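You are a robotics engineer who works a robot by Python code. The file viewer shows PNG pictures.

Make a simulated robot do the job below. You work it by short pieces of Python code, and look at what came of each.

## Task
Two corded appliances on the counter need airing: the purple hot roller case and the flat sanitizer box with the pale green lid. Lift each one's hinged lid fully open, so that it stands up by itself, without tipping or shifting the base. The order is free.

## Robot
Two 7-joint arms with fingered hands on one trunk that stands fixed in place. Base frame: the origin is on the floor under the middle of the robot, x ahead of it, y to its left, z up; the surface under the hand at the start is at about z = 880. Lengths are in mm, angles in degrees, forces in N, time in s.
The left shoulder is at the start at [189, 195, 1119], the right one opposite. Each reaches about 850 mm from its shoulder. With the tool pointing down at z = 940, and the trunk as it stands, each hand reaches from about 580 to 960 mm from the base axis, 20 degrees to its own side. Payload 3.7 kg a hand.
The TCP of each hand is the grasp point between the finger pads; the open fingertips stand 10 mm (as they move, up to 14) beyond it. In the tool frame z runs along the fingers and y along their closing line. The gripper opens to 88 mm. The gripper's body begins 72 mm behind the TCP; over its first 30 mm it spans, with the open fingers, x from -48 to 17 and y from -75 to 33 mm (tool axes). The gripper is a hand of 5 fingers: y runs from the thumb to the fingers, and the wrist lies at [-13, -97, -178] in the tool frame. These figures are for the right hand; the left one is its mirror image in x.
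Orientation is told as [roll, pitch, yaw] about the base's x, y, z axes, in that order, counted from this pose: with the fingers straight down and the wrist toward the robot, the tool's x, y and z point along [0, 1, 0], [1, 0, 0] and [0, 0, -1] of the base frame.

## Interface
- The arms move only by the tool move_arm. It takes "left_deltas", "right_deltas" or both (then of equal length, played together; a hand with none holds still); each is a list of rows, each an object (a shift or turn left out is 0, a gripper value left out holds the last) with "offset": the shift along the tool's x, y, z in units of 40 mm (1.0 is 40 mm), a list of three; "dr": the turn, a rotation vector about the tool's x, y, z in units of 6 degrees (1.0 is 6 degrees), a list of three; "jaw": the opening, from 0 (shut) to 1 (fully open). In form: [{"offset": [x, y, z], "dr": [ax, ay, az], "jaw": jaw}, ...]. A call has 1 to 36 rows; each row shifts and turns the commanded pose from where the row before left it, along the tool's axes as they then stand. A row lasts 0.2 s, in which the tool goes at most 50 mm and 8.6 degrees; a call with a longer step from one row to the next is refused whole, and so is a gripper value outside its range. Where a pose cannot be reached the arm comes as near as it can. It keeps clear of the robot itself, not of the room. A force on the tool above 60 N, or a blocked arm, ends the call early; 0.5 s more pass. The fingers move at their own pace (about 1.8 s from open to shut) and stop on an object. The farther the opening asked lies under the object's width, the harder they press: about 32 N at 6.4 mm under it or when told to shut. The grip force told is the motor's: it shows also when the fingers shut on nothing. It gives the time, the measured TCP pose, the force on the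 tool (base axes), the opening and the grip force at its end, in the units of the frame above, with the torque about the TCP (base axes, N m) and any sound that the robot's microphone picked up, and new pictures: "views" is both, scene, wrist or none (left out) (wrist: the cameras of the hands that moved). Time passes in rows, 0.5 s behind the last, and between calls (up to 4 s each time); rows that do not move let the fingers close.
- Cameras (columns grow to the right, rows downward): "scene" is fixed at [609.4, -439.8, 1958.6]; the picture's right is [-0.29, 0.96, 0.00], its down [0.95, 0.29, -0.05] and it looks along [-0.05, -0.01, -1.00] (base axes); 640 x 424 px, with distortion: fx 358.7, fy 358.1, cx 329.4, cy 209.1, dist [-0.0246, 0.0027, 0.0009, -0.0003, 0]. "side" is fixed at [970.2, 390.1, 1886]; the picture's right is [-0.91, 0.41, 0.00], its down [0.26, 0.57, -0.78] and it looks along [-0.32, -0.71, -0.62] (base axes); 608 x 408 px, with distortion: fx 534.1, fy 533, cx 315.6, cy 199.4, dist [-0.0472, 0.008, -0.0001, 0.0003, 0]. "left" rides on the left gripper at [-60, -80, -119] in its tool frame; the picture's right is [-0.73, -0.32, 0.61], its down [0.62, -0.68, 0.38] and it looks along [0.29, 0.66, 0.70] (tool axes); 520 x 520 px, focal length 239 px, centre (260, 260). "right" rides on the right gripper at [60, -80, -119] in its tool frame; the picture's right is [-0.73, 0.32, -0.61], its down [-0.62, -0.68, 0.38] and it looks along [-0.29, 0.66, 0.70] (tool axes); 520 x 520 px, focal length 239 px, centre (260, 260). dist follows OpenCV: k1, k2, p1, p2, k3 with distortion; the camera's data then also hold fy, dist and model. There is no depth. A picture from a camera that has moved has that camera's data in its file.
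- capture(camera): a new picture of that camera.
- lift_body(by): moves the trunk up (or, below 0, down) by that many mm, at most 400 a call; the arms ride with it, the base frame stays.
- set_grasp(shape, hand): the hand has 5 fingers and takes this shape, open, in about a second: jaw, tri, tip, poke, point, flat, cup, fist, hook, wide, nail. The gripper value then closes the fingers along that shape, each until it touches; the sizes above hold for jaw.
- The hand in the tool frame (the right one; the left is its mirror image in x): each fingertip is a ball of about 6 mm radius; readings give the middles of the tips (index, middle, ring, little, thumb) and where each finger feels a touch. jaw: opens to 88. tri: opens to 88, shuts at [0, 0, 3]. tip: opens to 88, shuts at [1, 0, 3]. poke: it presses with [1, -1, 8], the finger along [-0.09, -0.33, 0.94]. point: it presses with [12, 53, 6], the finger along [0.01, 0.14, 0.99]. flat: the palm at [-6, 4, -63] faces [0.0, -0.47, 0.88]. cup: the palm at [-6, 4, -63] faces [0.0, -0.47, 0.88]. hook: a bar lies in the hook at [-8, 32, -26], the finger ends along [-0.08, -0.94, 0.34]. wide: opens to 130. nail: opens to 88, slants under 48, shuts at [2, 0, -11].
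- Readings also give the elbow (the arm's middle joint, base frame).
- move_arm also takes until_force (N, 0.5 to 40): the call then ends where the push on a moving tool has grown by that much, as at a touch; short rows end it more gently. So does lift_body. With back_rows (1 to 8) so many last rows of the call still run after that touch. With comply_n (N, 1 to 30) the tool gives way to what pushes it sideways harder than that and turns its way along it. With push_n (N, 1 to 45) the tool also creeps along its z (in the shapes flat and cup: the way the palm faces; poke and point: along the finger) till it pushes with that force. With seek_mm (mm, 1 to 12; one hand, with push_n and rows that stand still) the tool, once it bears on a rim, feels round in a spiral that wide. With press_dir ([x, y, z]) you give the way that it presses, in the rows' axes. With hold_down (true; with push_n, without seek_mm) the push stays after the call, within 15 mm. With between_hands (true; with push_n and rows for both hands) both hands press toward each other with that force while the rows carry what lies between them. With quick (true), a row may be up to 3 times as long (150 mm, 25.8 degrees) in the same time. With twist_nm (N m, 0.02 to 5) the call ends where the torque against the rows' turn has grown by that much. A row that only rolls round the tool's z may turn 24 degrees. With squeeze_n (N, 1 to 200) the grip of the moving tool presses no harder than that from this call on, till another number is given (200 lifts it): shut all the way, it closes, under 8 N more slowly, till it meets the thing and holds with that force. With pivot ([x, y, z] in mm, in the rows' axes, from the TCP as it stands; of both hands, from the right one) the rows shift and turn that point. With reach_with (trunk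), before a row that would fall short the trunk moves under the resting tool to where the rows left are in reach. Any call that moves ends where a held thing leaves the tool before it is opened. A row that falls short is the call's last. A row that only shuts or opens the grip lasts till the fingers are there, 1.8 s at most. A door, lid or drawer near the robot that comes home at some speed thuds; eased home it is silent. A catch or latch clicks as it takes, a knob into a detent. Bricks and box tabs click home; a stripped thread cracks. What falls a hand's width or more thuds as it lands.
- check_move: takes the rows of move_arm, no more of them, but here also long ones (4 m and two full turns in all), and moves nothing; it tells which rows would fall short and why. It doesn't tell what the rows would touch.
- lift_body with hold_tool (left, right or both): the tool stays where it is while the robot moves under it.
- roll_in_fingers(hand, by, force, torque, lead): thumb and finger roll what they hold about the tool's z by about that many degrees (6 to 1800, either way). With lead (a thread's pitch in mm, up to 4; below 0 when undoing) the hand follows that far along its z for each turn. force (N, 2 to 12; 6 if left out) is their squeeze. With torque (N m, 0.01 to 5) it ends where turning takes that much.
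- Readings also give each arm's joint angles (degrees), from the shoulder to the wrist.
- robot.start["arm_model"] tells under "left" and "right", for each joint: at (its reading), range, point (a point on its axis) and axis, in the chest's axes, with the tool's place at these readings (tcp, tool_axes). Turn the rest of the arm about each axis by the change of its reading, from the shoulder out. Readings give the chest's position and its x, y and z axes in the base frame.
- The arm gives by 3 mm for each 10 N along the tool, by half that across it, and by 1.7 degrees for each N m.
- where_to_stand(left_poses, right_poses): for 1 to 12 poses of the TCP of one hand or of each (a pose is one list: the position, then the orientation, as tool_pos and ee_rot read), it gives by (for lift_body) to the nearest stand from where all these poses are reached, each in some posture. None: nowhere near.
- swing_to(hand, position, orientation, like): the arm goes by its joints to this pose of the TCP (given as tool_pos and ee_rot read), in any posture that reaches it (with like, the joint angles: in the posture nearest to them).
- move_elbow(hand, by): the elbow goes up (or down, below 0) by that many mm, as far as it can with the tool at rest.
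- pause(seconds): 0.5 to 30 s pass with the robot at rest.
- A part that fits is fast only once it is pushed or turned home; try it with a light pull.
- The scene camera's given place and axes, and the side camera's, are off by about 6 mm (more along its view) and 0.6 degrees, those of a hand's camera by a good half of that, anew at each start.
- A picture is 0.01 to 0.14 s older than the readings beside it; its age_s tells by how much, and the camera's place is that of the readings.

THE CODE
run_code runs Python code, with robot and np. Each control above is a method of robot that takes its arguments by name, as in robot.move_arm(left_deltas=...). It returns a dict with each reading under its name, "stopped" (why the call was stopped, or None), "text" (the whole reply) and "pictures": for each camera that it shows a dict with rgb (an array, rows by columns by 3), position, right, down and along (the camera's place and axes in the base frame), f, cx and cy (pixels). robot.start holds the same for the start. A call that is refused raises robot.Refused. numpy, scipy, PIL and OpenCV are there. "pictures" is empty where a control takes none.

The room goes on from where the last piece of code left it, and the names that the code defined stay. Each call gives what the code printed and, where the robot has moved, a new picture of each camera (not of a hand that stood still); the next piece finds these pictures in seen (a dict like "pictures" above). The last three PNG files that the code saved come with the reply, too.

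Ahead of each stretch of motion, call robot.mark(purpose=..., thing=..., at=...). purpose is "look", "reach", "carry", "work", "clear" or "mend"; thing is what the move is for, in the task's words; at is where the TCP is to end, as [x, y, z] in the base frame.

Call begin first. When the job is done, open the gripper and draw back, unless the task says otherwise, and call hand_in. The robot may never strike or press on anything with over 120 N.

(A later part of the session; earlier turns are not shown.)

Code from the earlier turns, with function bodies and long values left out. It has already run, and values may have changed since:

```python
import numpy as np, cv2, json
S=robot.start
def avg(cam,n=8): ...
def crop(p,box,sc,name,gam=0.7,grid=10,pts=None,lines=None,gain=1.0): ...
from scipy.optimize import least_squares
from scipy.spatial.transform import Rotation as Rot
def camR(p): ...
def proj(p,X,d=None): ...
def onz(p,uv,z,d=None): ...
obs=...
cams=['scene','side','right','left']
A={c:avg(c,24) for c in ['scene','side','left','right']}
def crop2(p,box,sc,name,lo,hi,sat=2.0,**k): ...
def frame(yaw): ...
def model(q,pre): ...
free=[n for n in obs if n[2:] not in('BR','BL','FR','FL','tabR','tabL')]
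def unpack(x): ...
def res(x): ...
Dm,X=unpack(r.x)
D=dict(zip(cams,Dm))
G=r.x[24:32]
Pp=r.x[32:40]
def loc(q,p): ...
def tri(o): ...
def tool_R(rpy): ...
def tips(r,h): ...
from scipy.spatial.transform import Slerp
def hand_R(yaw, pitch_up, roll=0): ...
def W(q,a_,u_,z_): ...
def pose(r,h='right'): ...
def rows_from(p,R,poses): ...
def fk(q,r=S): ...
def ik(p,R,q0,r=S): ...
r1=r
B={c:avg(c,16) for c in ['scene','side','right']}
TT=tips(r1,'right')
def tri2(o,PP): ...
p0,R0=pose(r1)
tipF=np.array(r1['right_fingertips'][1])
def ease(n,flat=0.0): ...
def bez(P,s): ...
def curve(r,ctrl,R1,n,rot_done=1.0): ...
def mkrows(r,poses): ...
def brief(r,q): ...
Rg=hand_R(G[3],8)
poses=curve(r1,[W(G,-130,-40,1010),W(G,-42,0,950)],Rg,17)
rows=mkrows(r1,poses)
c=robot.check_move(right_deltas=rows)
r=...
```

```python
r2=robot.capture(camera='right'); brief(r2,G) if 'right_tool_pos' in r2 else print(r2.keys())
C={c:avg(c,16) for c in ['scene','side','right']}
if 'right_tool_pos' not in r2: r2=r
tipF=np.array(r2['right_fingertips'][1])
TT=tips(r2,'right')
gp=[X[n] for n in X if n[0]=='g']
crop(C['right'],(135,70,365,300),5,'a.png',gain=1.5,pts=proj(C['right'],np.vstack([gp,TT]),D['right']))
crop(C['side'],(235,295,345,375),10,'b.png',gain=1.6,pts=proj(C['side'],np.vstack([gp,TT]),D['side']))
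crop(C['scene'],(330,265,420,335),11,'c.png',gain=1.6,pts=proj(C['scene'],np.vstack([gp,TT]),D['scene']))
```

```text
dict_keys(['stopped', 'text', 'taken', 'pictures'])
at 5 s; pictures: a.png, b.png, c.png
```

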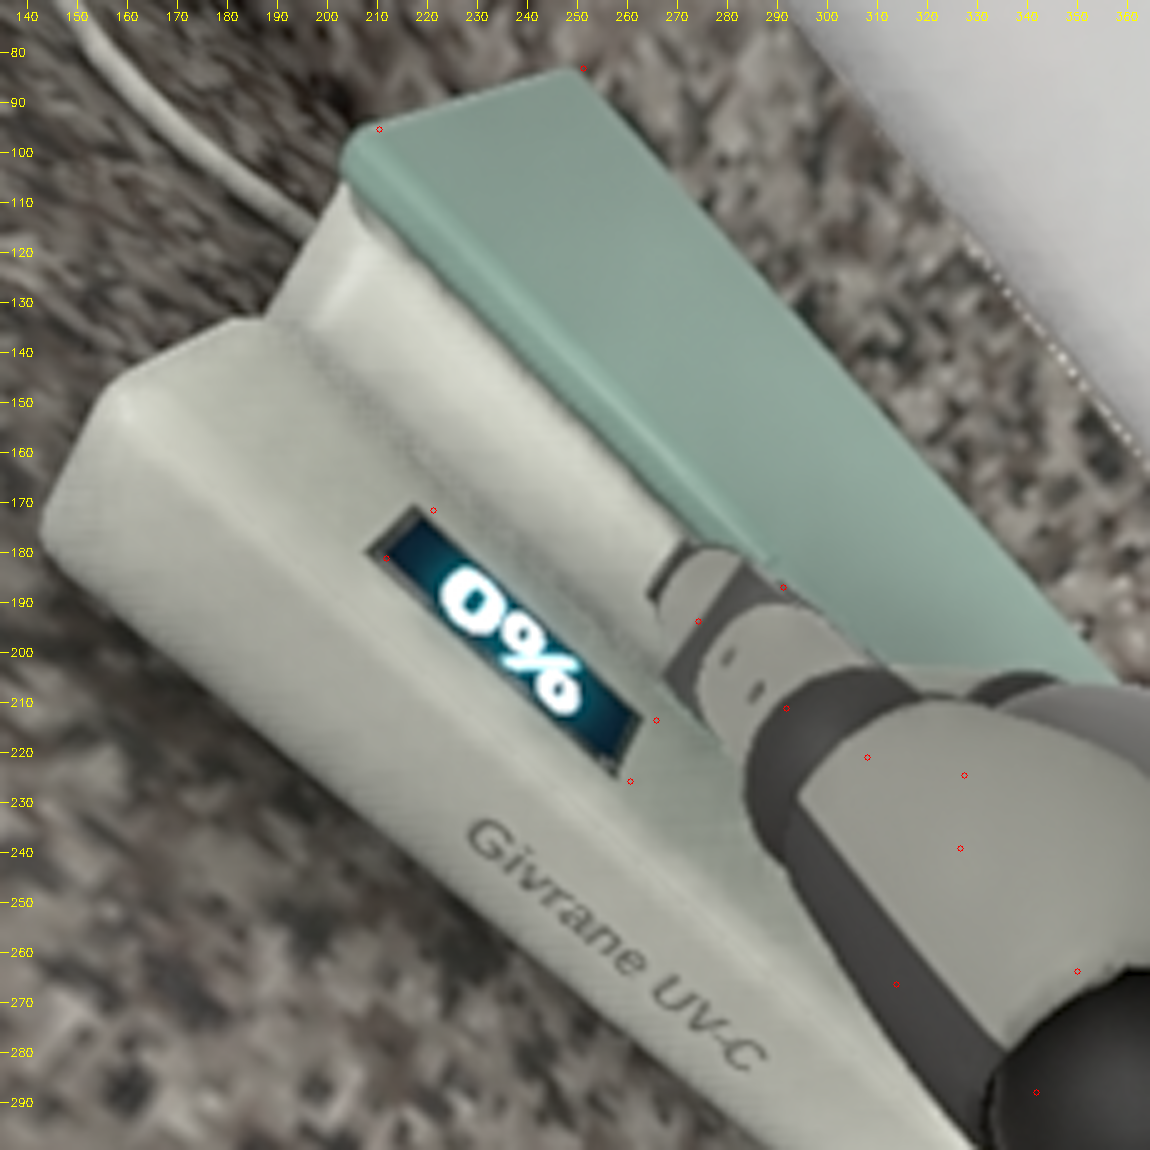

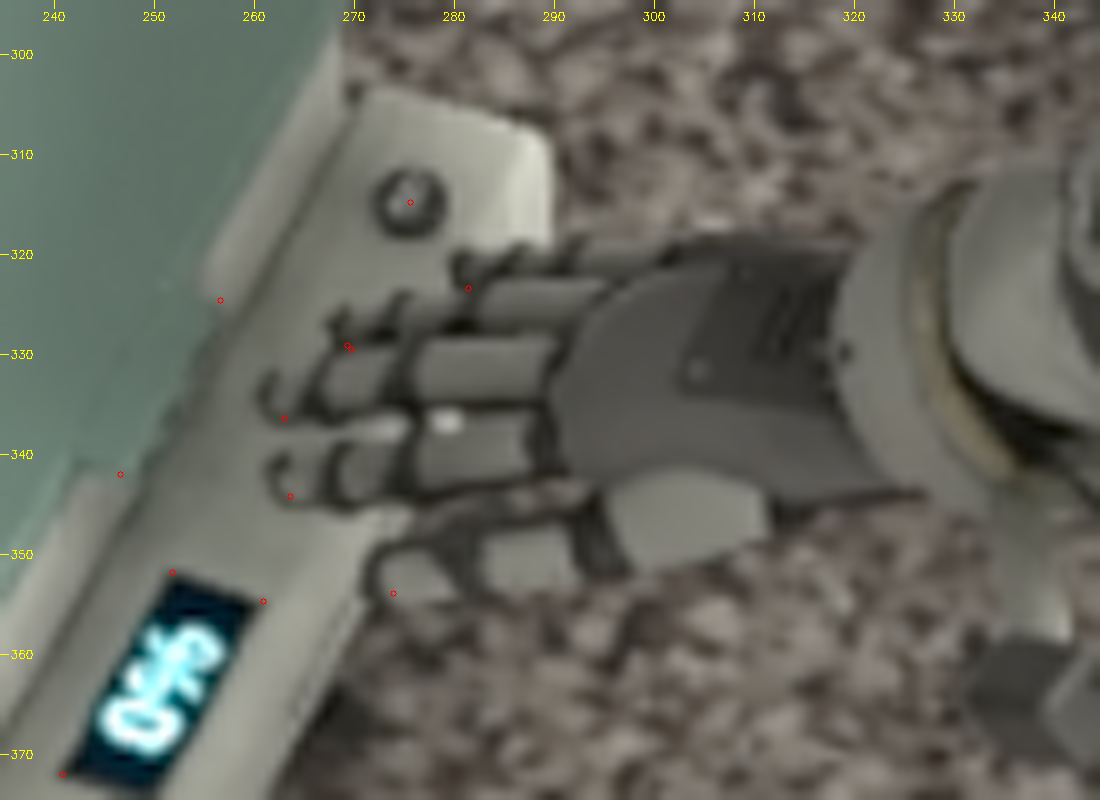

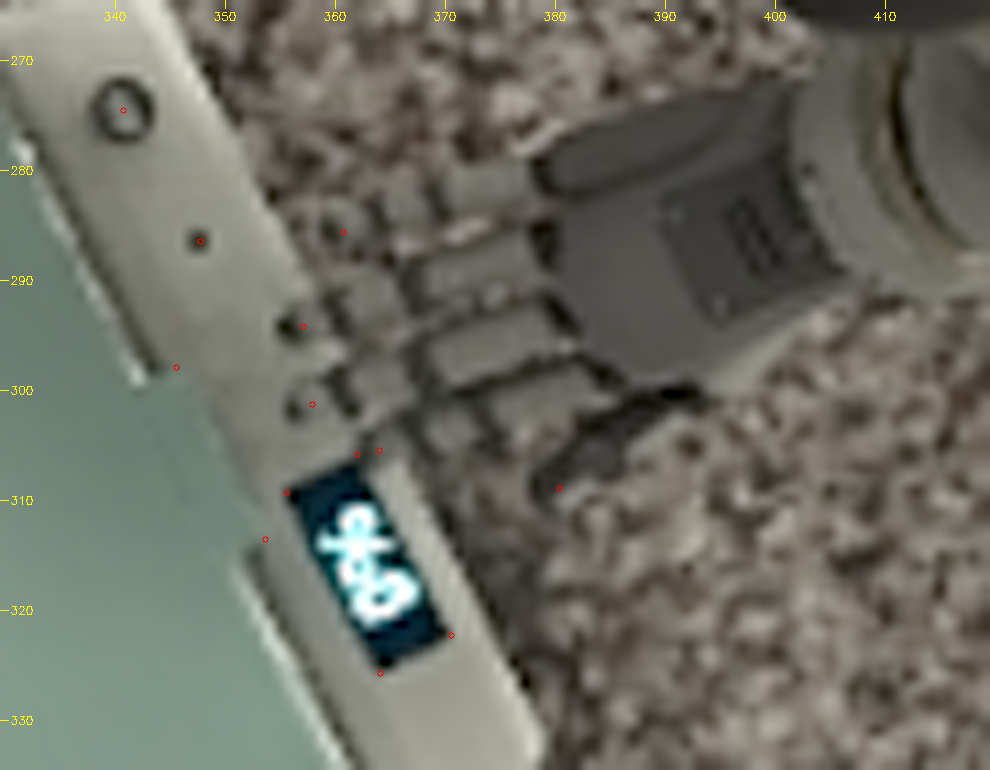

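```python
# tool pose from the hand camera's data
Rc0=camR(A['right']); pS,RS=pose(S); Rct=RS.T@Rc0.T; pct=RS.T@(A['right']['position']-pS)
def tool_from_cam(p):
    R=camR(p).T@Rct.T; return p['position']-R@pct,R
pc,Rc=tool_from_cam(C['right']); print(pc,r2['right_tool_pos'],np.degrees(Rot.from_matrix(Rc.T@Rg).as_rotvec()),pct)
TC=pc+np.array(r2['right_fingertips'])@Rc.T
obs['p_BL']['right']=(296.8,307.6); obs['p_tabL']['right']=(261.3,368)
extra=[(C['right'],'right',{'g_d1':(263.3,212.8),'g_d2':(257.8,225.2),'g_d3':(207.3,179.8),'g_d4':(217.6,170.2),'g_BL':(249.5,82.6),'g_FL':(206.3,95.2)})]
known=[(C['side'],'side',TC,[(263.5,342.3),(262.5,334.2),(269.5,327.4),(281.8,321.5),(273.7,352.5)],0.7),
       (C['scene'],'scene',TC,[(363.6,305.8),(357.4,301.4),(356.8,294.1),(360.5,285.3),(380,308.8)],0.7),
       (A['right'],'right',tips(S,'right')[[0,1,2,4]],[(267,251),(281,263),(297,272),(212.5,397)],2.0),
       (C['right'],'right',TC[[4]],[(274,190)],2.5),
       (A['scene'],'scene',tips(S,'left')[[0,4]],[(501.3,264),(518.7,214)],1.0),
       (A['side'],'side',tips(S,'left')[[4]],[(466.8,235.8)],1.0)]
xs=np.r_[np.concatenate([D[c] for c in cams]),G,Pp,np.concatenate([X[n] for n in free])]
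def res2(x):
    D,X=unpack(x); r=list(res(x))
    for p,c,o in extra:
        r+=list(((proj(p,[X[n] for n in o],D[cams.index(c)])-np.array(list(o.values())))/0.8).ravel())
    for p,c,P3,uv,s in known:
        r+=list(((proj(p,P3,D[cams.index(c)])-np.array(uv))/s).ravel())
    return np.array(r)
def solve():
    global D,X,G,Pp,xs
    s=least_squares(res2,xs); xs=s.x; Dm,X=unpack(xs); D=dict(zip(cams,Dm)); sd=np.sqrt(np.diag(np.linalg.inv(s.jac.T@s.jac)))
    G=xs[24:32].copy(); Pp=xs[32:40].copy(); print('G',G,sd[24:32]);print('P',Pp,sd[32:40]); print('rms',np.sqrt(np.mean(s.fun**2)))
    for c in cams: print(c,np.round(D[c],2).tolist())
    for p,c,o in extra: print((proj(p,[X[n] for n in o],D[c])-np.array(list(o.values()))).round(1).tolist())
    for p,c,P3,uv,_ in known: print(c,(proj(p,P3,D[c])-np.array(uv)).round(1).tolist())
solve()
print('panel',loc(G,X['g_d1']),loc(G,X['g_d2']),loc(G,X['g_btn']),loc(Pp,X['p_d3']),loc(Pp,X['p_FRlow']))
print('tips local',[loc(G,t) for t in TC])
def L(p,c,q,segs):
    out=[]
    for a,b in segs:
        pts=proj(p,[W(q,*(np.array(a)*(1-t)+np.array(b)*t)) for t in np.linspace(0,1,6)],D[c]); out+=list(zip(pts[:-1],pts[1:]))
    return out
z=G[2]; w=G[4]/2
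segs=[((0,w,z),(0,24,z)),((0,w,z-6),(0,24,z-6)),((0,w,z),(G[5],w,z)),((G[5],w,z),(G[5],-w,z)),((0,w-10,X['g_d1'][2]),(0,0,X['g_d1'][2])),((0,24.4,z),(-11.3,24.4,z)),((-11.3,24.4,z),(-11.3,-24.4,z)),((-52,w-10,880),(-52,-w,880))]
crop(C['right'],(135,70,365,300),5,'a.png',gain=1.5,lines=L(C['right'],'right',G,segs))
```

```text
[ 723.  -231.1  927.2] [722.4, -231.4, 927.9] [-0.3  0.2 -0.2] [  59.7  -79.5 -120. ]
G [ 804.5 -323.5  950.9  -45.2  238.   121.8   48.9   11.2] [0.6 0.7 0.8 0.2 0.7 0.7 0.8 0.6]
P [ 464.5 -628.7  974.9  -45.4  199.5  108.4   49.1   11.2] [0.8 1.2 1.4 0.2 0.9 0.8 0.9 0.7]
rms 0.6256278452334834
scene [2.44, -3.17, -5.48, -0.11, -0.19, 0.37]
side [-3.46, 1.45, 6.65, -0.12, -0.36, -0.18]
right [2.13, 0.17, 11.28, 0.05, 0.22, 0.17]
left [-1.38, 4.61, 0.01, 0.25, 0.07, -0.12]
[[-0.1, 0.3], [-0.2, 0.2], [0.3, 0.3], [0.0, 0.4], [-0.6, -0.0], [0.1, -0.6]]
side [[0.1, 0.3], [0.5, 0.6], [0.3, 0.5], [-0.4, 0.3], [0.2, -0.1]]
scene [[0.1, -0.5], [0.2, -0.3], [0.0, -0.2], [-0.1, 0.1], [-0.0, -0.0]]
right [[0.8, -0.7], [-0.2, -0.2], [-0.3, -0.4], [0.4, -0.9]]
right [[1.1, 1.6]]
scene [[0.6, -0.7], [0.2, 0.5]]
side [[-0.7, -0.4]]
panel [-20.3  23.8 920.3] [-41.5  23.6 920.3] [-28.4 -84.3 922.4] [-39.5  65.  919.1] [  0.6 -99.  922.7]
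tips local [array([-46.9,  16.1, 955.3]), array([-37.3,  -1.8, 954.8]), array([-44.5, -21.1, 958.3]), array([-64.3, -38.7, 966.6]), array([-82.3,  41.3, 971.7])]
at 5 s; pictures: a.png
```

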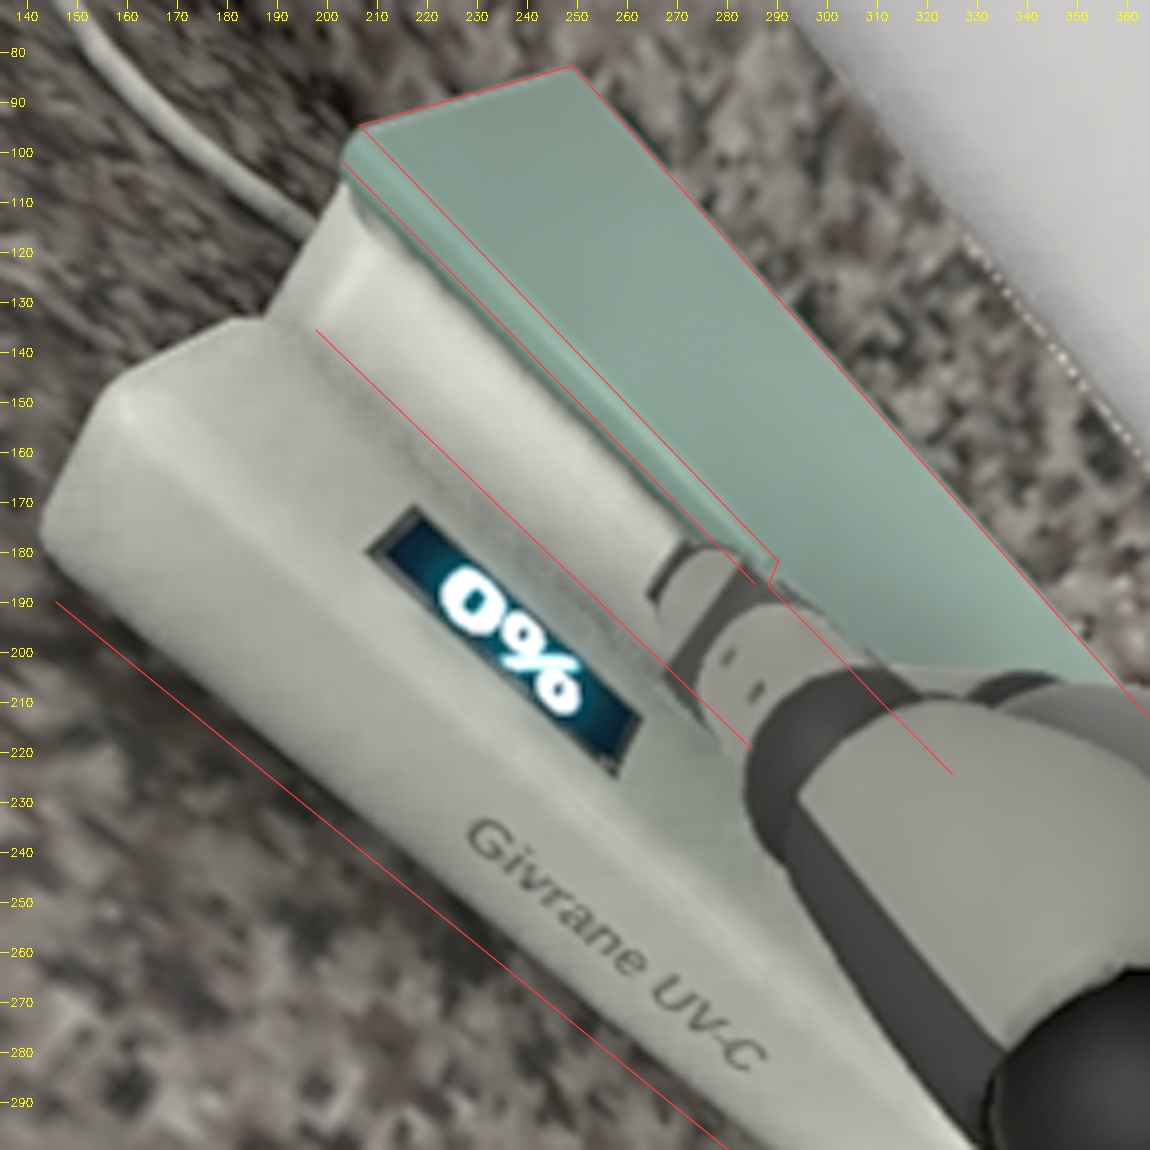

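```python
def arc_pt(q,H,b,th,u=0):
    d=np.array(b,float)-np.array(H,float); t=np.radians(th)
    return W(q,H[0]+d[0]*np.cos(t)+d[1]*np.sin(t),u,H[1]-d[0]*np.sin(t)+d[1]*np.cos(t))
Rg=hand_R(G[3],8)
cur={'right_tool_pos':pc,'right_ee_rot':r2['right_ee_rot']}
robot.mark(purpose='reach',thing='pale green lid of the sanitizer box',at=(W(G,-8,0,933)-Rg@tipF).round().tolist())
poses=curve(cur,[W(G,-29,0,931),W(G,-8,0,933)],Rg,9)
r=robot.move_arm(right_deltas=mkrows(cur,poses),until_force=2.5); brief(r,G)
if r['stopped'] is None:
    Hg=(120,946); bg=(-7.5,941)
    ths=np.r_[-2,0,2,4,np.arange(6.2,30.1,2.16)]
    poses=[(arc_pt(G,Hg,bg,t)-Rg@tipF,Rg) for t in ths]
    robot.mark(purpose='work',thing='pale green lid of the sanitizer box',at=(arc_pt(G,Hg,bg,105)-Rg@tipF).round().tolist())
    r=robot.move_arm(right_deltas=mkrows(r,poses),until_force=5); brief(r,G); print('aim',loc(G,poses[-1][0]+Rg@tipF))
```

```text
max step 6.958223417318997 0.08001568999390678 9
stopped None t 7.2 tcp [ 743.3 -252.   905.4] rot [-0.2, -8.2, -44.9] F [0.7, 0.2, 1.0] T [0.01, 0.01, 0.0]
 mid tip local [ -8.2  -1.3 933.7] tips [[10.8, 81.4, -19.2], [-8.7, 88.7, -15.8], [-28.0, 82.1, -20.2], [-45.6, 64.7, -32.8], [34.1, 46.1, -38.8]] 
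 joints [-44.2, 141.3, 55.9, 98.4, 55.7, -78.9, 112.6] elbow [456.4, -383.6, 1185.9] chest [171.1, 0.0, 1127.9]
  right joints allow a turn about the tool's z of [30.0, -70.0]
max step 4.899110570210458 0.35849383818750336 16
stopped None t 10.9 tcp [ 756.9 -260.5  977.6] rot [0.5, -7.9, -45.0] F [0.1, 0.3, -0.5] T [-0.01, 0.02, -0.01]
 mid tip local [   6.8    1.2 1002.6] tips [[10.1, 81.2, -20.6], [-9.6, 87.6, -13.2], [-26.6, 82.4, -20.7], [-45.6, 64.7, -32.8], [34.1, 46.1, -38.8]] 
 joints [-37.1, 140.3, 58.2, 96.0, 62.3, -80.4, 104.4] elbow [443.5, -384.9, 1217.8] chest [171.2, 0.0, 1127.9]
  right joints allow a turn about the tool's z of [30.0, -160.0]
aim [   7.     0.  1005.3]
at 11 s; pictures: scene, right, side
```

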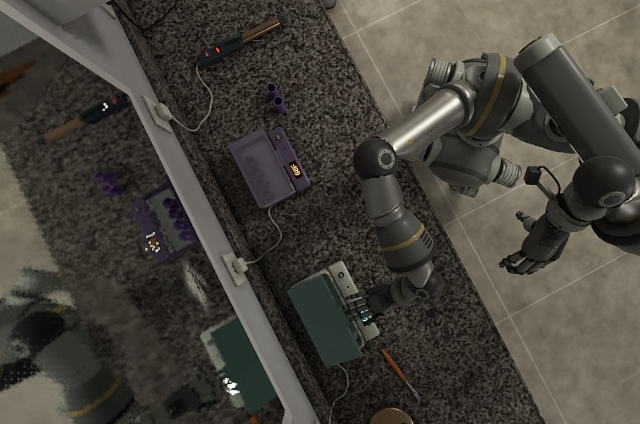

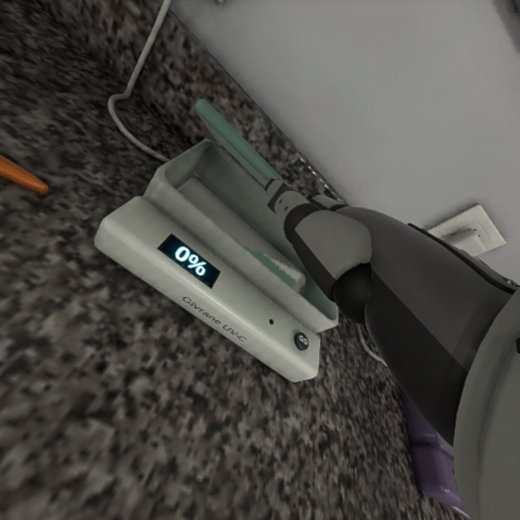

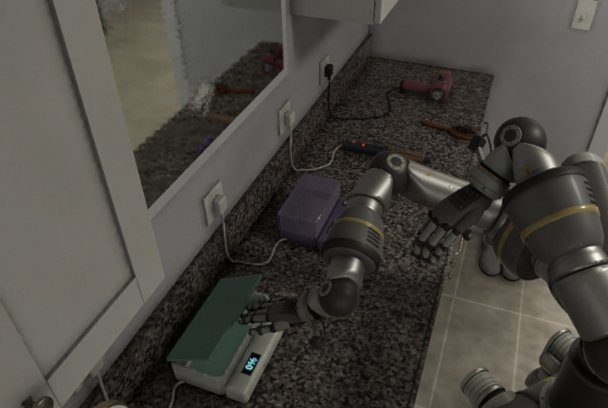

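```python
r3=r
E={c:avg(c,16) for c in ['scene','side','right']}
pc,Rc=tool_from_cam(E['right']); TT=pc+np.array(r3['right_fingertips'])@Rc.T; print(pc,[loc(G,t) for t in TT])
def lidsegs(q,H,th,t=8):
    z=q[2]; w=q[4]/2; Dp=q[5]; tw=q[6]/2; tl=q[7]
    f=lambda a,u,zz:loc(q,arc_pt(q,H,(a,zz),th,u))
    S_=[((0,w,z),(0,-w,z)),((0,w,z),(Dp,w,z)),((0,-w,z),(Dp,-w,z)),((Dp,w,z),(Dp,-w,z)),((0,tw,z),(-tl,tw,z)),((0,-tw,z),(-tl,-tw,z)),((-tl,tw,z),(-tl,-tw,z)),((0,w,z-t),(0,-w,z-t)),((0,w,z-t),(Dp,w,z-t)),((0,w,z-t),(0,w,z))]
    return [(f(*a),f(*b)) for a,b in S_]
sg=lidsegs(G,Hg,29)
gp=[X[n] for n in ['g_d1','g_d2','g_d3','g_d4','g_btn','g_led']]
crop(E['right'],(130,85,350,355),4,'a.png',gain=1.8,lines=L(E['right'],'right',G,sg),pts=proj(E['right'],gp,D['right']))
crop(E['side'],(160,265,300,385),8,'b.png',gain=1.8,lines=L(E['side'],'side',G,sg),pts=proj(E['side'],np.vstack([gp,TT]),D['side']))
crop(E['scene'],(280,260,390,372),9,'c.png',gain=1.8,lines=L(E['scene'],'scene',G,sg),pts=proj(E['scene'],np.vstack([gp,TT]),D['scene']))
```

```text
[ 756.6 -259.2  976.8] [array([  -1.8,   21.4, 1008.5]), array([   5.6,    1.8, 1001.9]), array([  -0.5,  -15.3, 1008.5]), array([ -19.7,  -34.4, 1017.9]), array([ -39.1,   45.2, 1021.8])]
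at 11 s; pictures: a.png, b.png, c.png
```

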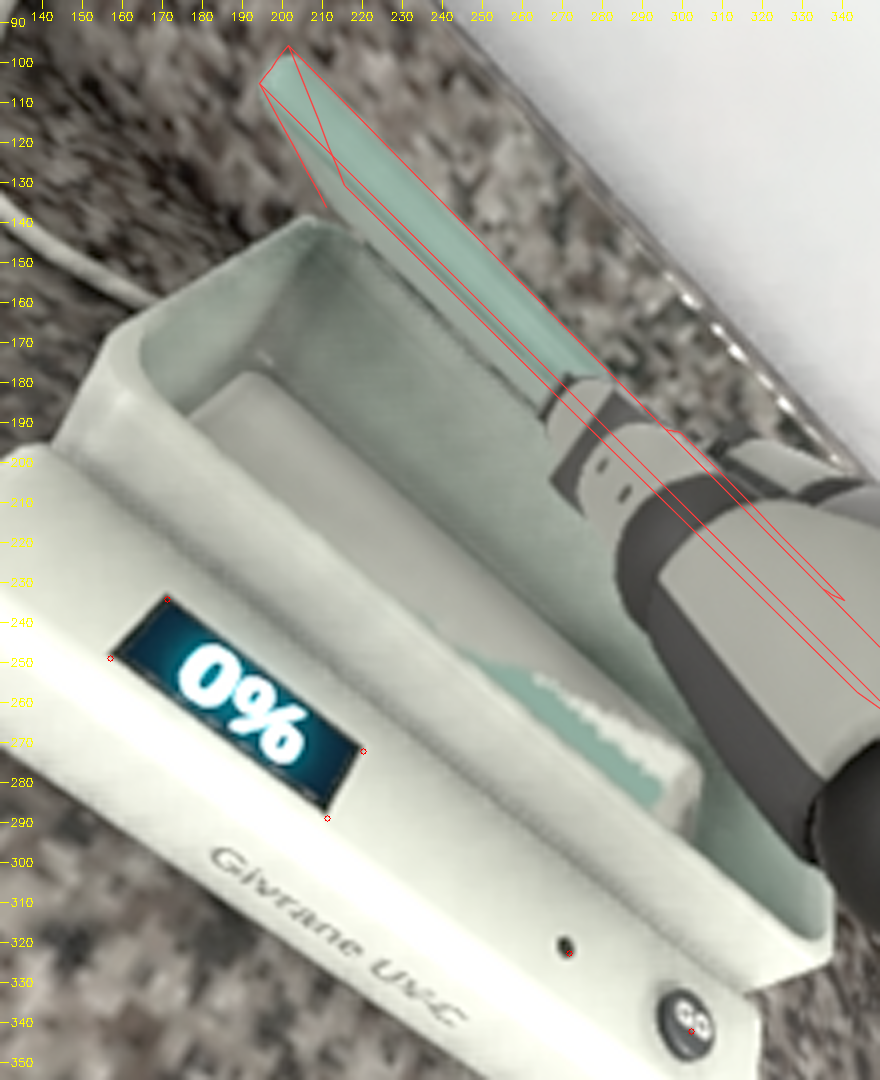

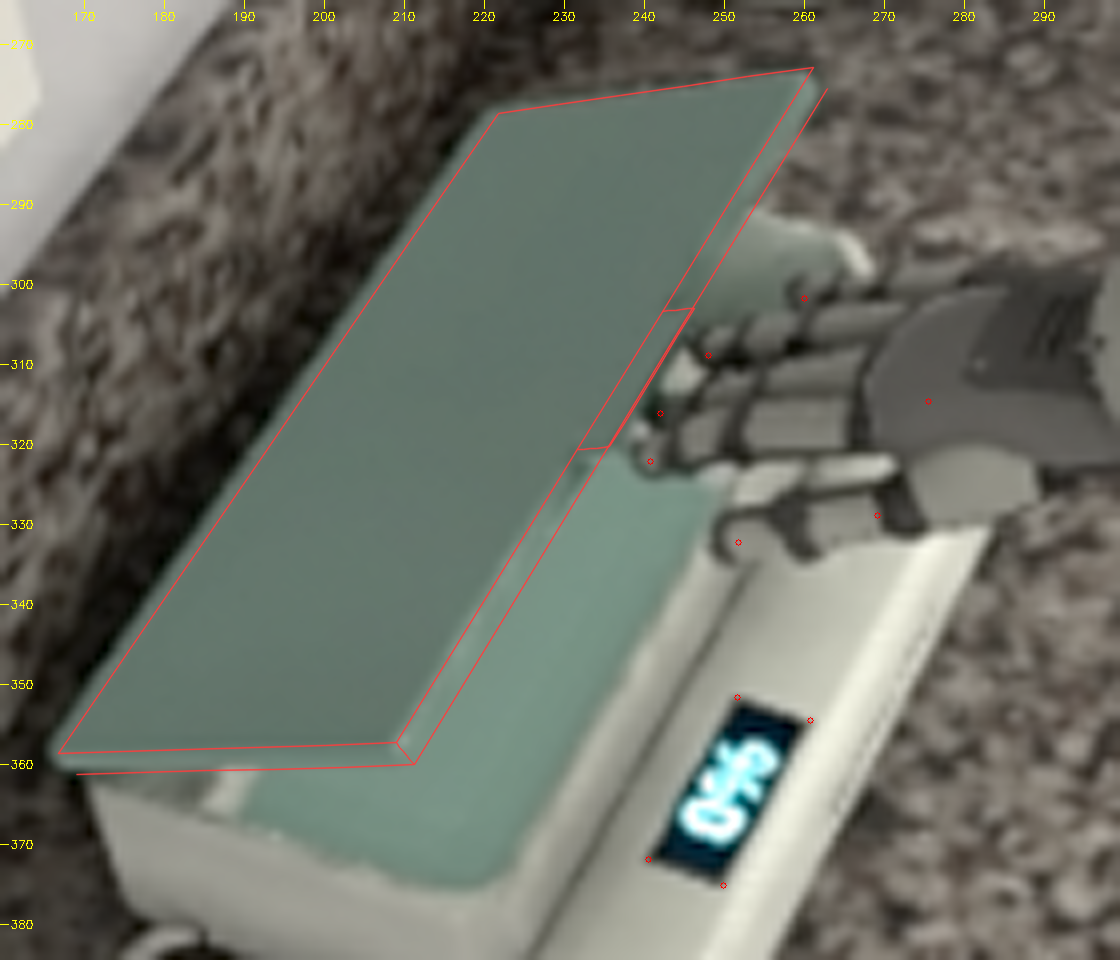

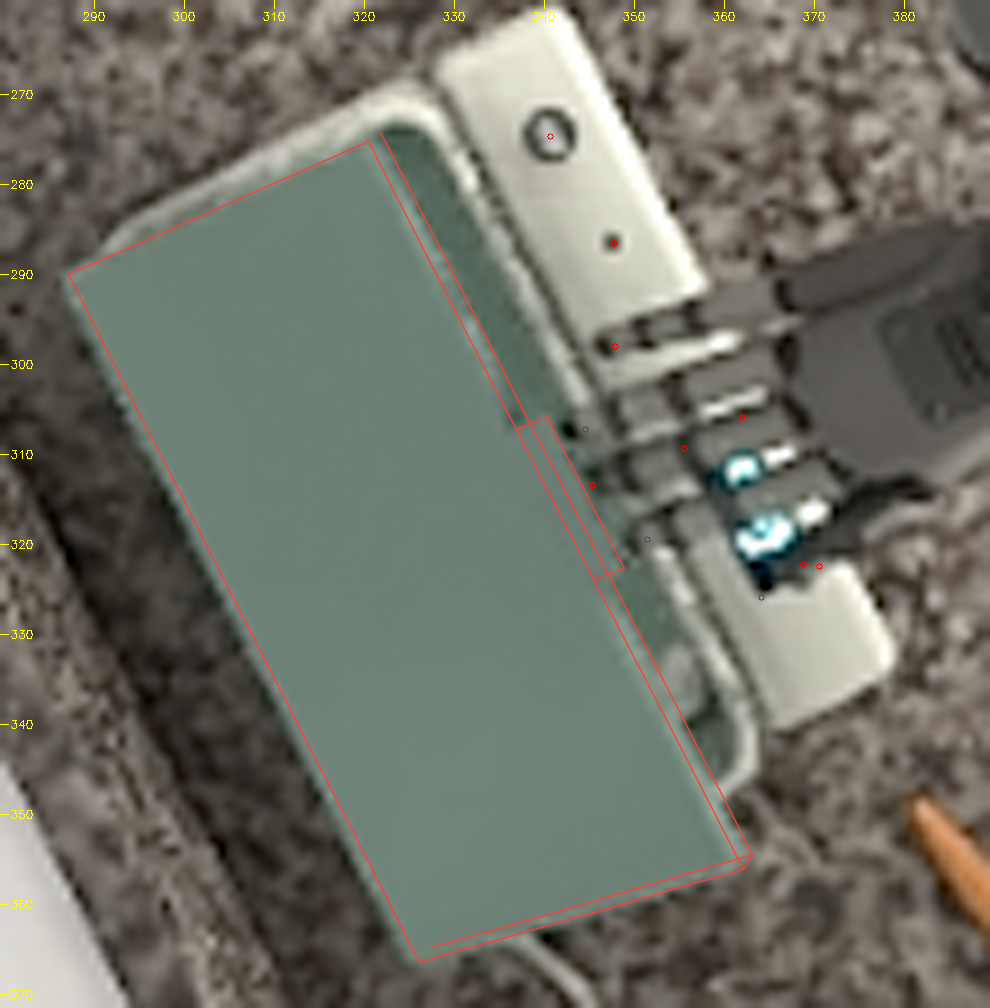

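```python
Hg=(121.5,943); bg=(-6.8,941)
cur={'right_tool_pos':(pc+np.array(r3['right_tool_pos']))/2,'right_ee_rot':r3['right_ee_rot']}
ths=np.arange(31,92.1,2.17)
poses=[(arc_pt(G,Hg,bg,t)-Rg@tipF,Rg) for t in ths]
c=robot.check_move(right_deltas=mkrows(cur,poses[::3]+[(arc_pt(G,Hg,bg,t)-Rg@tipF,Rg) for t in (100,105,110,115)])); print(c['text'])
r=robot.move_arm(right_deltas=mkrows(cur,poses),until_force=3.5); brief(r,G); print('aim',loc(G,poses[-1][0]+Rg@tipF),ths[-1])
```

```text
max step 23.281448588776605 0.5507748675495234 14
every row is in reach
right fingertips at the last pose, as now bent (base frame): [[934.0, -429.0, 1065.0], [925.0, -447.0, 1058.0], [908.0, -456.0, 1064.0], [881.0, -456.0, 1074.0], [925.0, -386.0, 1078.0]]
max step 4.859488529668128 0.5507748675495234 29
stopped None t 17.1 tcp [ 838.1 -346.3 1044. ] rot [-0.2, -8.0, -45.5] F [-0.5, -0.8, 0.4] T [0.0, 0.0, 0.0]
 mid tip local [ 125.6   -1.2 1072.5] tips [[10.1, 81.2, -20.6], [-8.4, 88.9, -16.3], [-26.6, 82.4, -20.7], [-45.6, 64.7, -32.8], [34.1, 46.1, -38.8]] 
 joints [-38.3, 143.9, 60.8, 66.7, 69.0, -72.6, 79.2] elbow [453.8, -368.7, 1223.5] chest [169.2, 0.5, 1128.4]
  right joints allow a turn about the tool's z of [10.0, -100.0]
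aim [ 123.4    0.  1071.3] 91.76000000000005
at 17 s; pictures: scene, right, side
```

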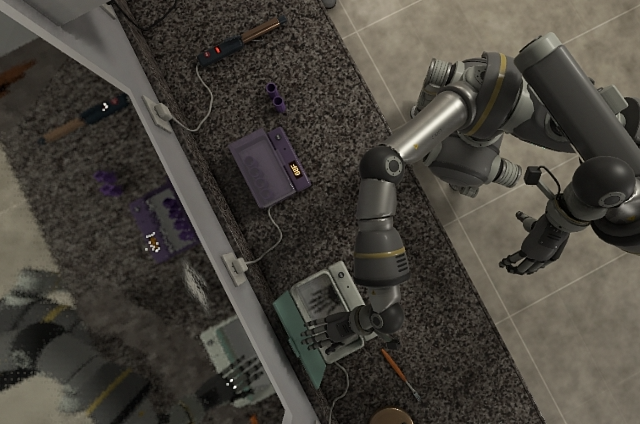

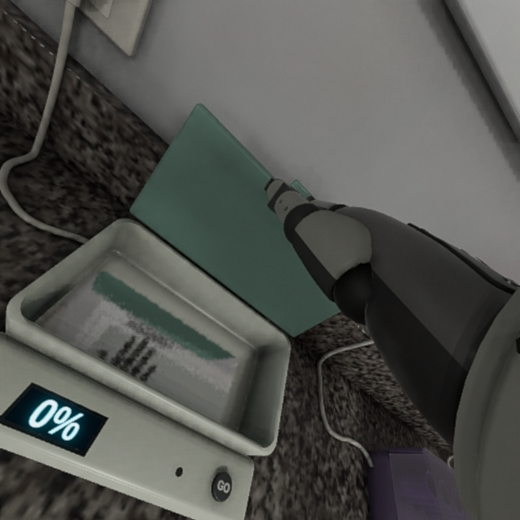

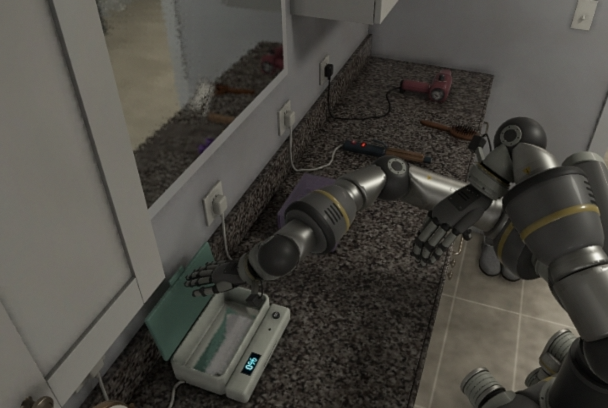

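```python
r4=r
F={c:avg(c,16) for c in ['scene','side','right']}
pc,Rc=tool_from_cam(F['right']); TT=pc+np.array(r4['right_fingertips'])@Rc.T; print(pc,[loc(G,t) for t in TT])
for th in (90,95,100,105,110,115):
    print(th,proj(F['right'],arc_pt(G,Hg,(0,G[2]-6),th,G[4]/2),D['right']),proj(F['side'],arc_pt(G,Hg,(0,G[2]-3),th,G[4]/2),D['side']),proj(F['scene'],arc_pt(G,Hg,(0,G[2]-3),th,G[4]/2),D['scene']))
sg=lidsegs(G,Hg,105)
crop(F['right'],(110,85,350,355),4,'a.png',gain=1.5,lines=L(F['right'],'right',G,sg))
crop(F['side'],(135,230,300,405),6,'b.png',gain=1.8,lines=L(F['side'],'side',G,sg),pts=proj(F['side'],np.vstack([gp,TT]),D['side']))
crop(F['scene'],(260,255,390,400),7,'c.png',gain=1.8,lines=L(F['scene'],'scene',G,sg),pts=proj(F['scene'],np.vstack([gp,TT]),D['scene']))
```

```text
[ 838.1 -345.  1041.7] [array([ 116.5,   18.5, 1073.5]), array([ 124.6,   -0.1, 1070.5]), array([ 117.4,  -18.2, 1074.1]), array([  98.1,  -37. , 1083.7]), array([  79.3,   42.8, 1086.4])]
90 [[184.  104.3]] [[155.1 322.8]] [[325.  384.9]]
95 [[190.7 103. ]] [[150.5 321.5]] [[321.2 386.8]]
100 [[196.1 102.9]] [[146.1 320.5]] [[317.5 388.4]]
105 [[200.4 103.9]] [[141.9 319.9]] [[313.8 389.9]]
110 [[203.5 105.7]] [[137.9 319.7]] [[310.3 391.1]]
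115 [[205.7 108.3]] [[134.3 319.7]] [[307.  392.1]]
at 17 s; pictures: a.png, b.png, c.png
```

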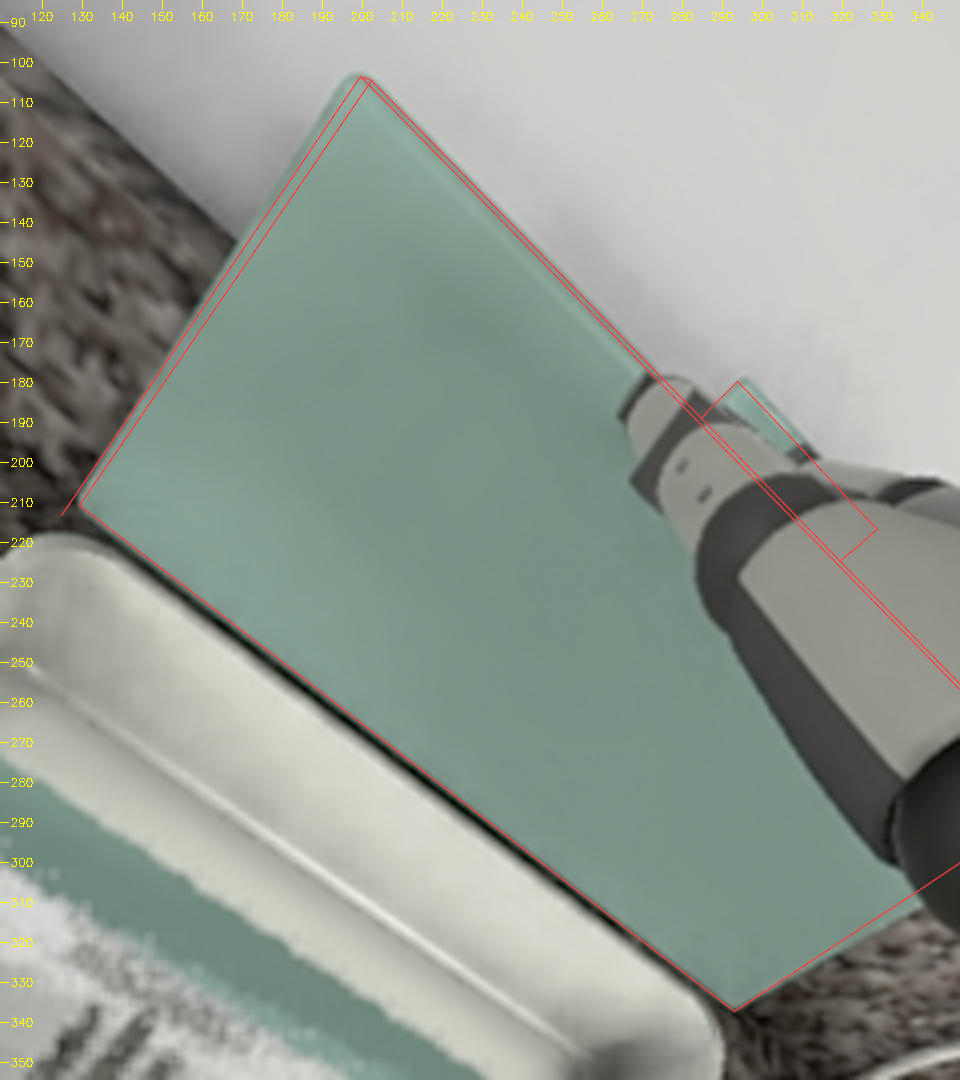

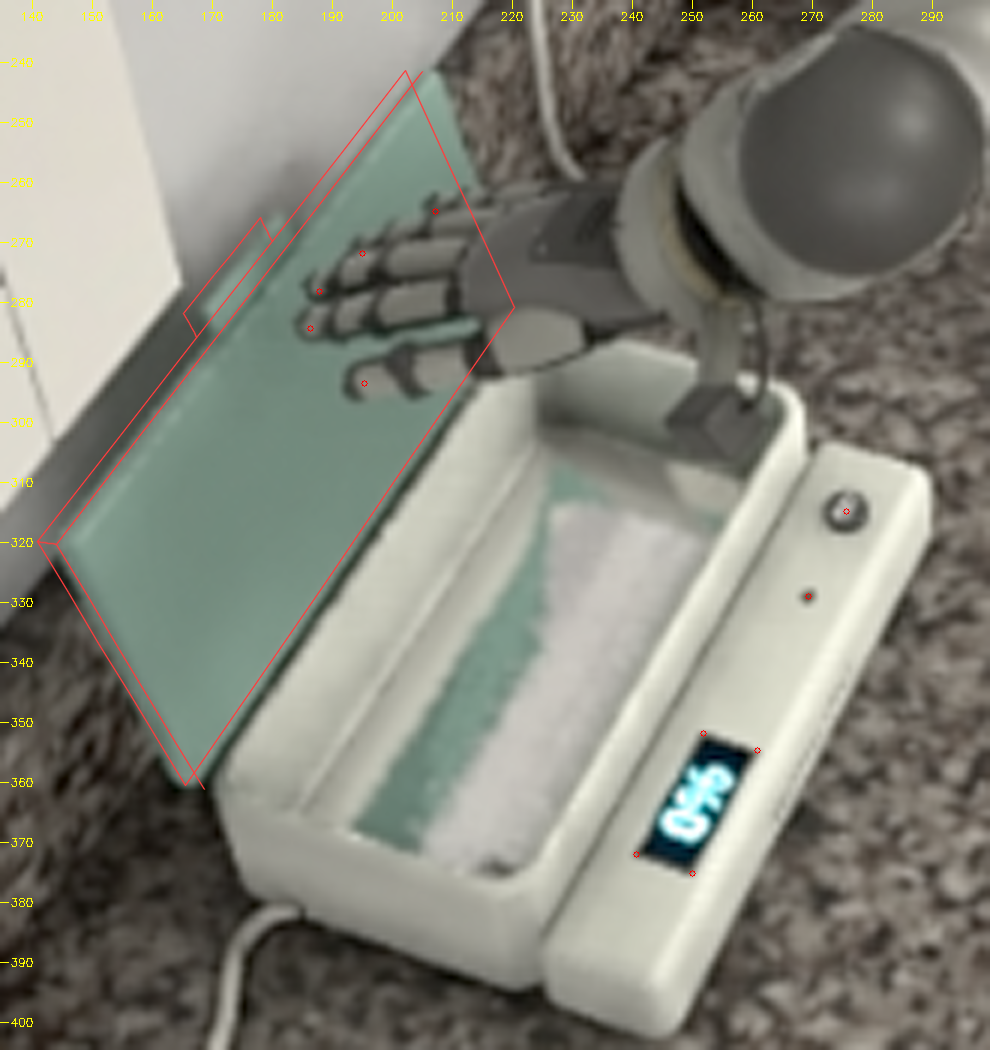

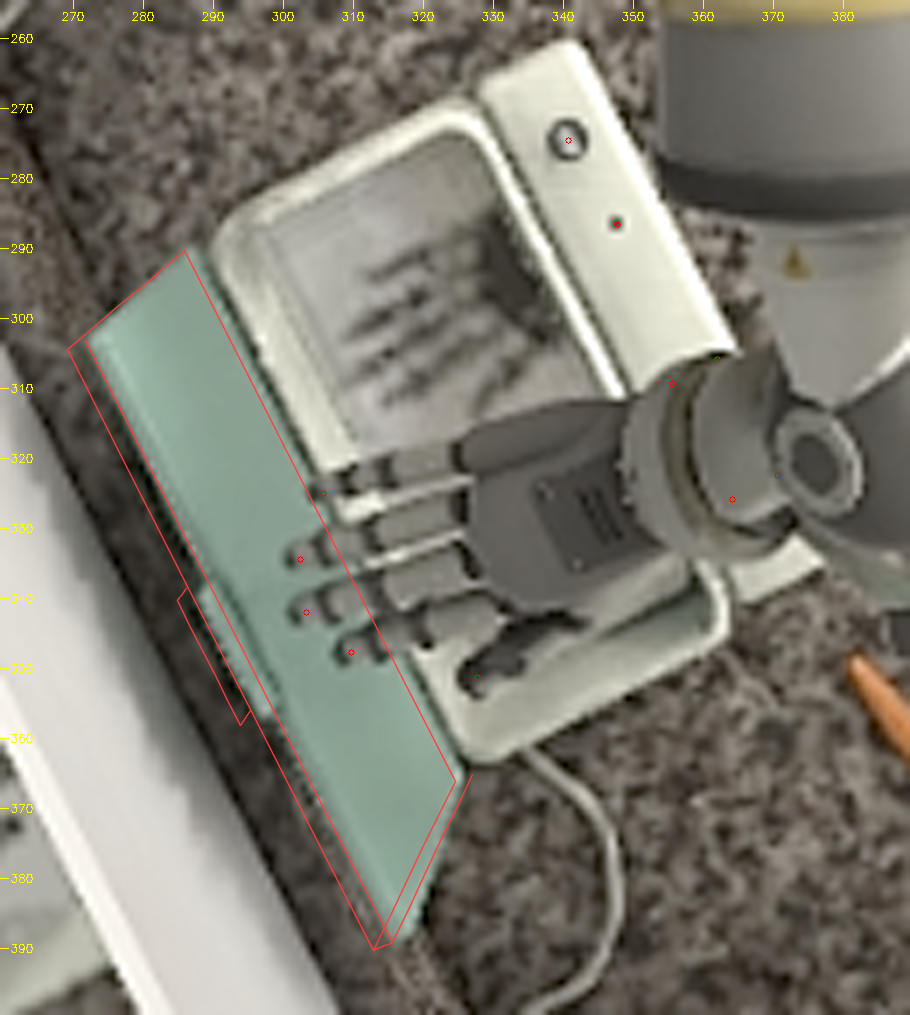

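```python
ob=[('right',(0,G[2]-5,G[4]/2),(198.8,102.3)),('right',(G[5],G[2]-2,-G[4]/2),(293,337.5)),('right',(G[5],G[2]-2,G[4]/2),(127.5,212)),('right',(-G[7],G[2]-2,G[6]/2),(295.3,178.5)),
    ('side',(0,G[2]-7,-G[4]/2),(207.3,241)),('side',(0,G[2]-7,G[4]/2),(146,320)),('side',(G[5],G[2]-1,G[4]/2),(165,361.3)),('scene',(0,G[2]-7,G[4]/2),(318,388.7)),('scene',(0,G[2]-7,-G[4]/2),(273.7,301.7))]
s=least_squares(lambda x:np.concatenate([proj(F[c],arc_pt(G,x[:2],b[:2],x[2],b[2]),D[c])[0]-uv for c,b,uv in ob]),[121,943,102]); print(s.x,s.fun)
tipF=np.array([-8.5,88.8,-16.1])
Rp=hand_R(Pp[3],8)
cur={'right_tool_pos':(pc+np.array(r4['right_tool_pos']))/2,'right_ee_rot':r4['right_ee_rot']}
poses=curve(cur,[W(G,-40,0,1085),W(Pp,-100,130,1050),W(Pp,-80,0,968),W(Pp,-34,0,962)],Rp,22)
rows=mkrows(cur,poses); print(robot.check_move(right_deltas=rows)['text'])
qq=np.array(r4['right_joint angles'])
for p,R in poses:
    qq,e=ik(p,R,qq); o=fk(qq)[2]; print(loc(Pp,p+R@tipF),qq,round(e,1),'elbow',loc(Pp,o[3]),'wrist',loc(Pp,o[5]))
```

```text
[121.7 943.7 102.3] [ 0.2 -0.1  1.   1.2  1.  -1.   0.2  2.4 -0.5  0.3 -0.1  0.2  0.9 -1.1 -0.6 -0.1 -0.3  0.7]
max step 41.15648266881456 0.017720111483850505 22
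right hand would fall short: row 13, 14, 15, 16, 17 (row 13: joint 4 at its end (1 is at the shoulder); short by 9.0 mm and 0.0 degrees; another posture of the arm reaches the last pose; with reach_with the robot looks for a place from which the rows are in reach)
right fingertips at the last pose, as now bent (base frame): [[447.0, -586.0, 967.0], [440.0, -605.0, 963.0], [422.0, -613.0, 966.0], [395.0, -613.0, 975.0], [439.0, -543.0, 980.0]]
[ 143.7  456.1 1071.4] [-37.8 143.5  60.8  67.6  68.9 -72.9  79.6] 0.0 elbow [-190.9  172.6 1221.3] wrist [ -62.6  452.9 1205.8]
[ 135.   455.5 1072.1] [-37.  142.9  60.7  70.2  68.6 -73.9  81.2] 0.0 elbow [-190.9  168.3 1223.8] wrist [ -71.4  452.3 1206.5]
[ 120.8  453.1 1072.9] [-35.8 141.8  60.5  74.5  68.  -75.5  83.7] 0.0 elbow [-190.9  160.4 1227.7] wrist [ -85.5  449.8 1207.4]
[ 102.1  446.9 1073.6] [-34.1 140.   60.2  80.3  67.3 -77.7  86.8] 0.0 elbow [-190.7  148.3 1232.2] wrist [-104.3  443.6 1208.1]
[  80.3  435.3 1073.8] [-32.1 137.4  59.9  87.5  66.6 -80.2  90.3] 0.0 elbow [-190.4  131.4 1236.1] wrist [-126.1  431.9 1208.2]
[  57.3  417.3 1072.9] [-29.9 134.   59.5  95.4  65.8 -82.9  93.7] 0.0 elbow [-190.4  109.7 1238.3] wrist [-149.   414.  1207.3]
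[  34.8  393.3 1070.7] [-27.5 129.8  58.9 103.7  64.9 -85.7  96.7] 0.0 elbow [-191.1   83.6 1237.4] wrist [-171.6  389.9 1205.2]
[  13.6  364.2 1067.3] [-25.1 124.8  58.2 112.1  63.8 -88.6  99. ] 0.0 elbow [-193.    53.5 1232.3] wrist [-192.7  360.7 1201.7]
[  -5.5  331.  1062.5] [-22.6 118.8  57.4 120.1  62.5 -91.4 100.1] 0.0 elbow [-197.1   20.1 1221.6] wrist [-211.9  327.4 1196.9]
[ -22.4  294.9 1056.4] [-20.2 111.8  56.6 127.7  60.8 -94.4  99.8] 0.0 elbow [-204.3  -16.2 1203.8] wrist [-228.7  291.2 1190.8]
[ -36.7  257.  1049. ] [-18.1 103.5  56.1 134.4  58.5 -97.4  97.4] 0.0 elbow [-216.4  -54.1 1177. ] wrist [-243.1  253.3 1183.4]
[ -48.4  218.4 1040.6] [ -16.6   93.8   56.5  140.2   55.7 -100.3   92.6] 0.0 elbow [-235.5  -91.4 1140.5] wrist [-254.8  214.7 1175. ]
[ -57.4  180.3 1031.3] [ -12.6   83.3   55.1  144.    53.  -102.8   84.8] 1.7 elbow [-262.4 -123.  1096.4] wrist [-260.7  177.4 1167.1]
[ -63.7  143.5 1021.2] [   5.2   69.1   45.   144.    49.8 -109.6   69.7] 9.3 elbow [-288.7 -128.5 1019.3] wrist [-252.6  142.  1163.5]
[ -67.2  109.  1010.6] [  11.6   55.1   48.   144.    44.8 -115.    53. ] 12.9 elbow [-319.7 -113.1  947.7] wrist [-249.1  104.1 1155.3]
[-67.9  77.8 999.9] [  11.6   45.6   54.8  144.    41.7 -115.    40.6] 12.2 elbow [-351.9 -102.1  907.1] wrist [-250.7   68.9 1143.4]
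[-65.9  50.7 989.3] [  14.5   36.9   59.6  144.    37.4 -115.    28.1] 8.3 elbow [-376.3  -77.4  871.1] wrist [-255.8   40.8 1129.6]
[-61.2  28.6 979.5] [  19.3   29.3   63.1  144.    32.  -115.    16.1] 3.0 elbow [-389.9  -42.6  842.5] wrist [-261.6   21.7 1115.8]
[-53.8  12.3 971.1] [  17.6   27.2   65.5  142.7   31.7 -111.2   13.1] 0.0 elbow [-404.4  -43.4  837.5] wrist [-260.2    8.2 1105.4]
[-44.7   3.  965.1] [  17.1   26.9   66.3  140.3   31.7 -108.8   11.3] 0.0 elbow [-407.4  -44.4  836.9] wrist [-251.    -1.1 1099.5]
[-36.9   0.2 962.5] [  17.2   27.2   66.   138.6   31.4 -107.6   10.8] 0.0 elbow [-405.8  -44.8  837.7] wrist [-243.2   -4.  1096.9]
[-34.  -0. 962.] [  17.3   27.4   65.7  138.1   31.2 -107.2   10.7] 0.0 elbow [-404.5  -44.9  838.2] wrist [-240.4   -4.2 1096.4]
at 17 s; pictures: scene, side
```

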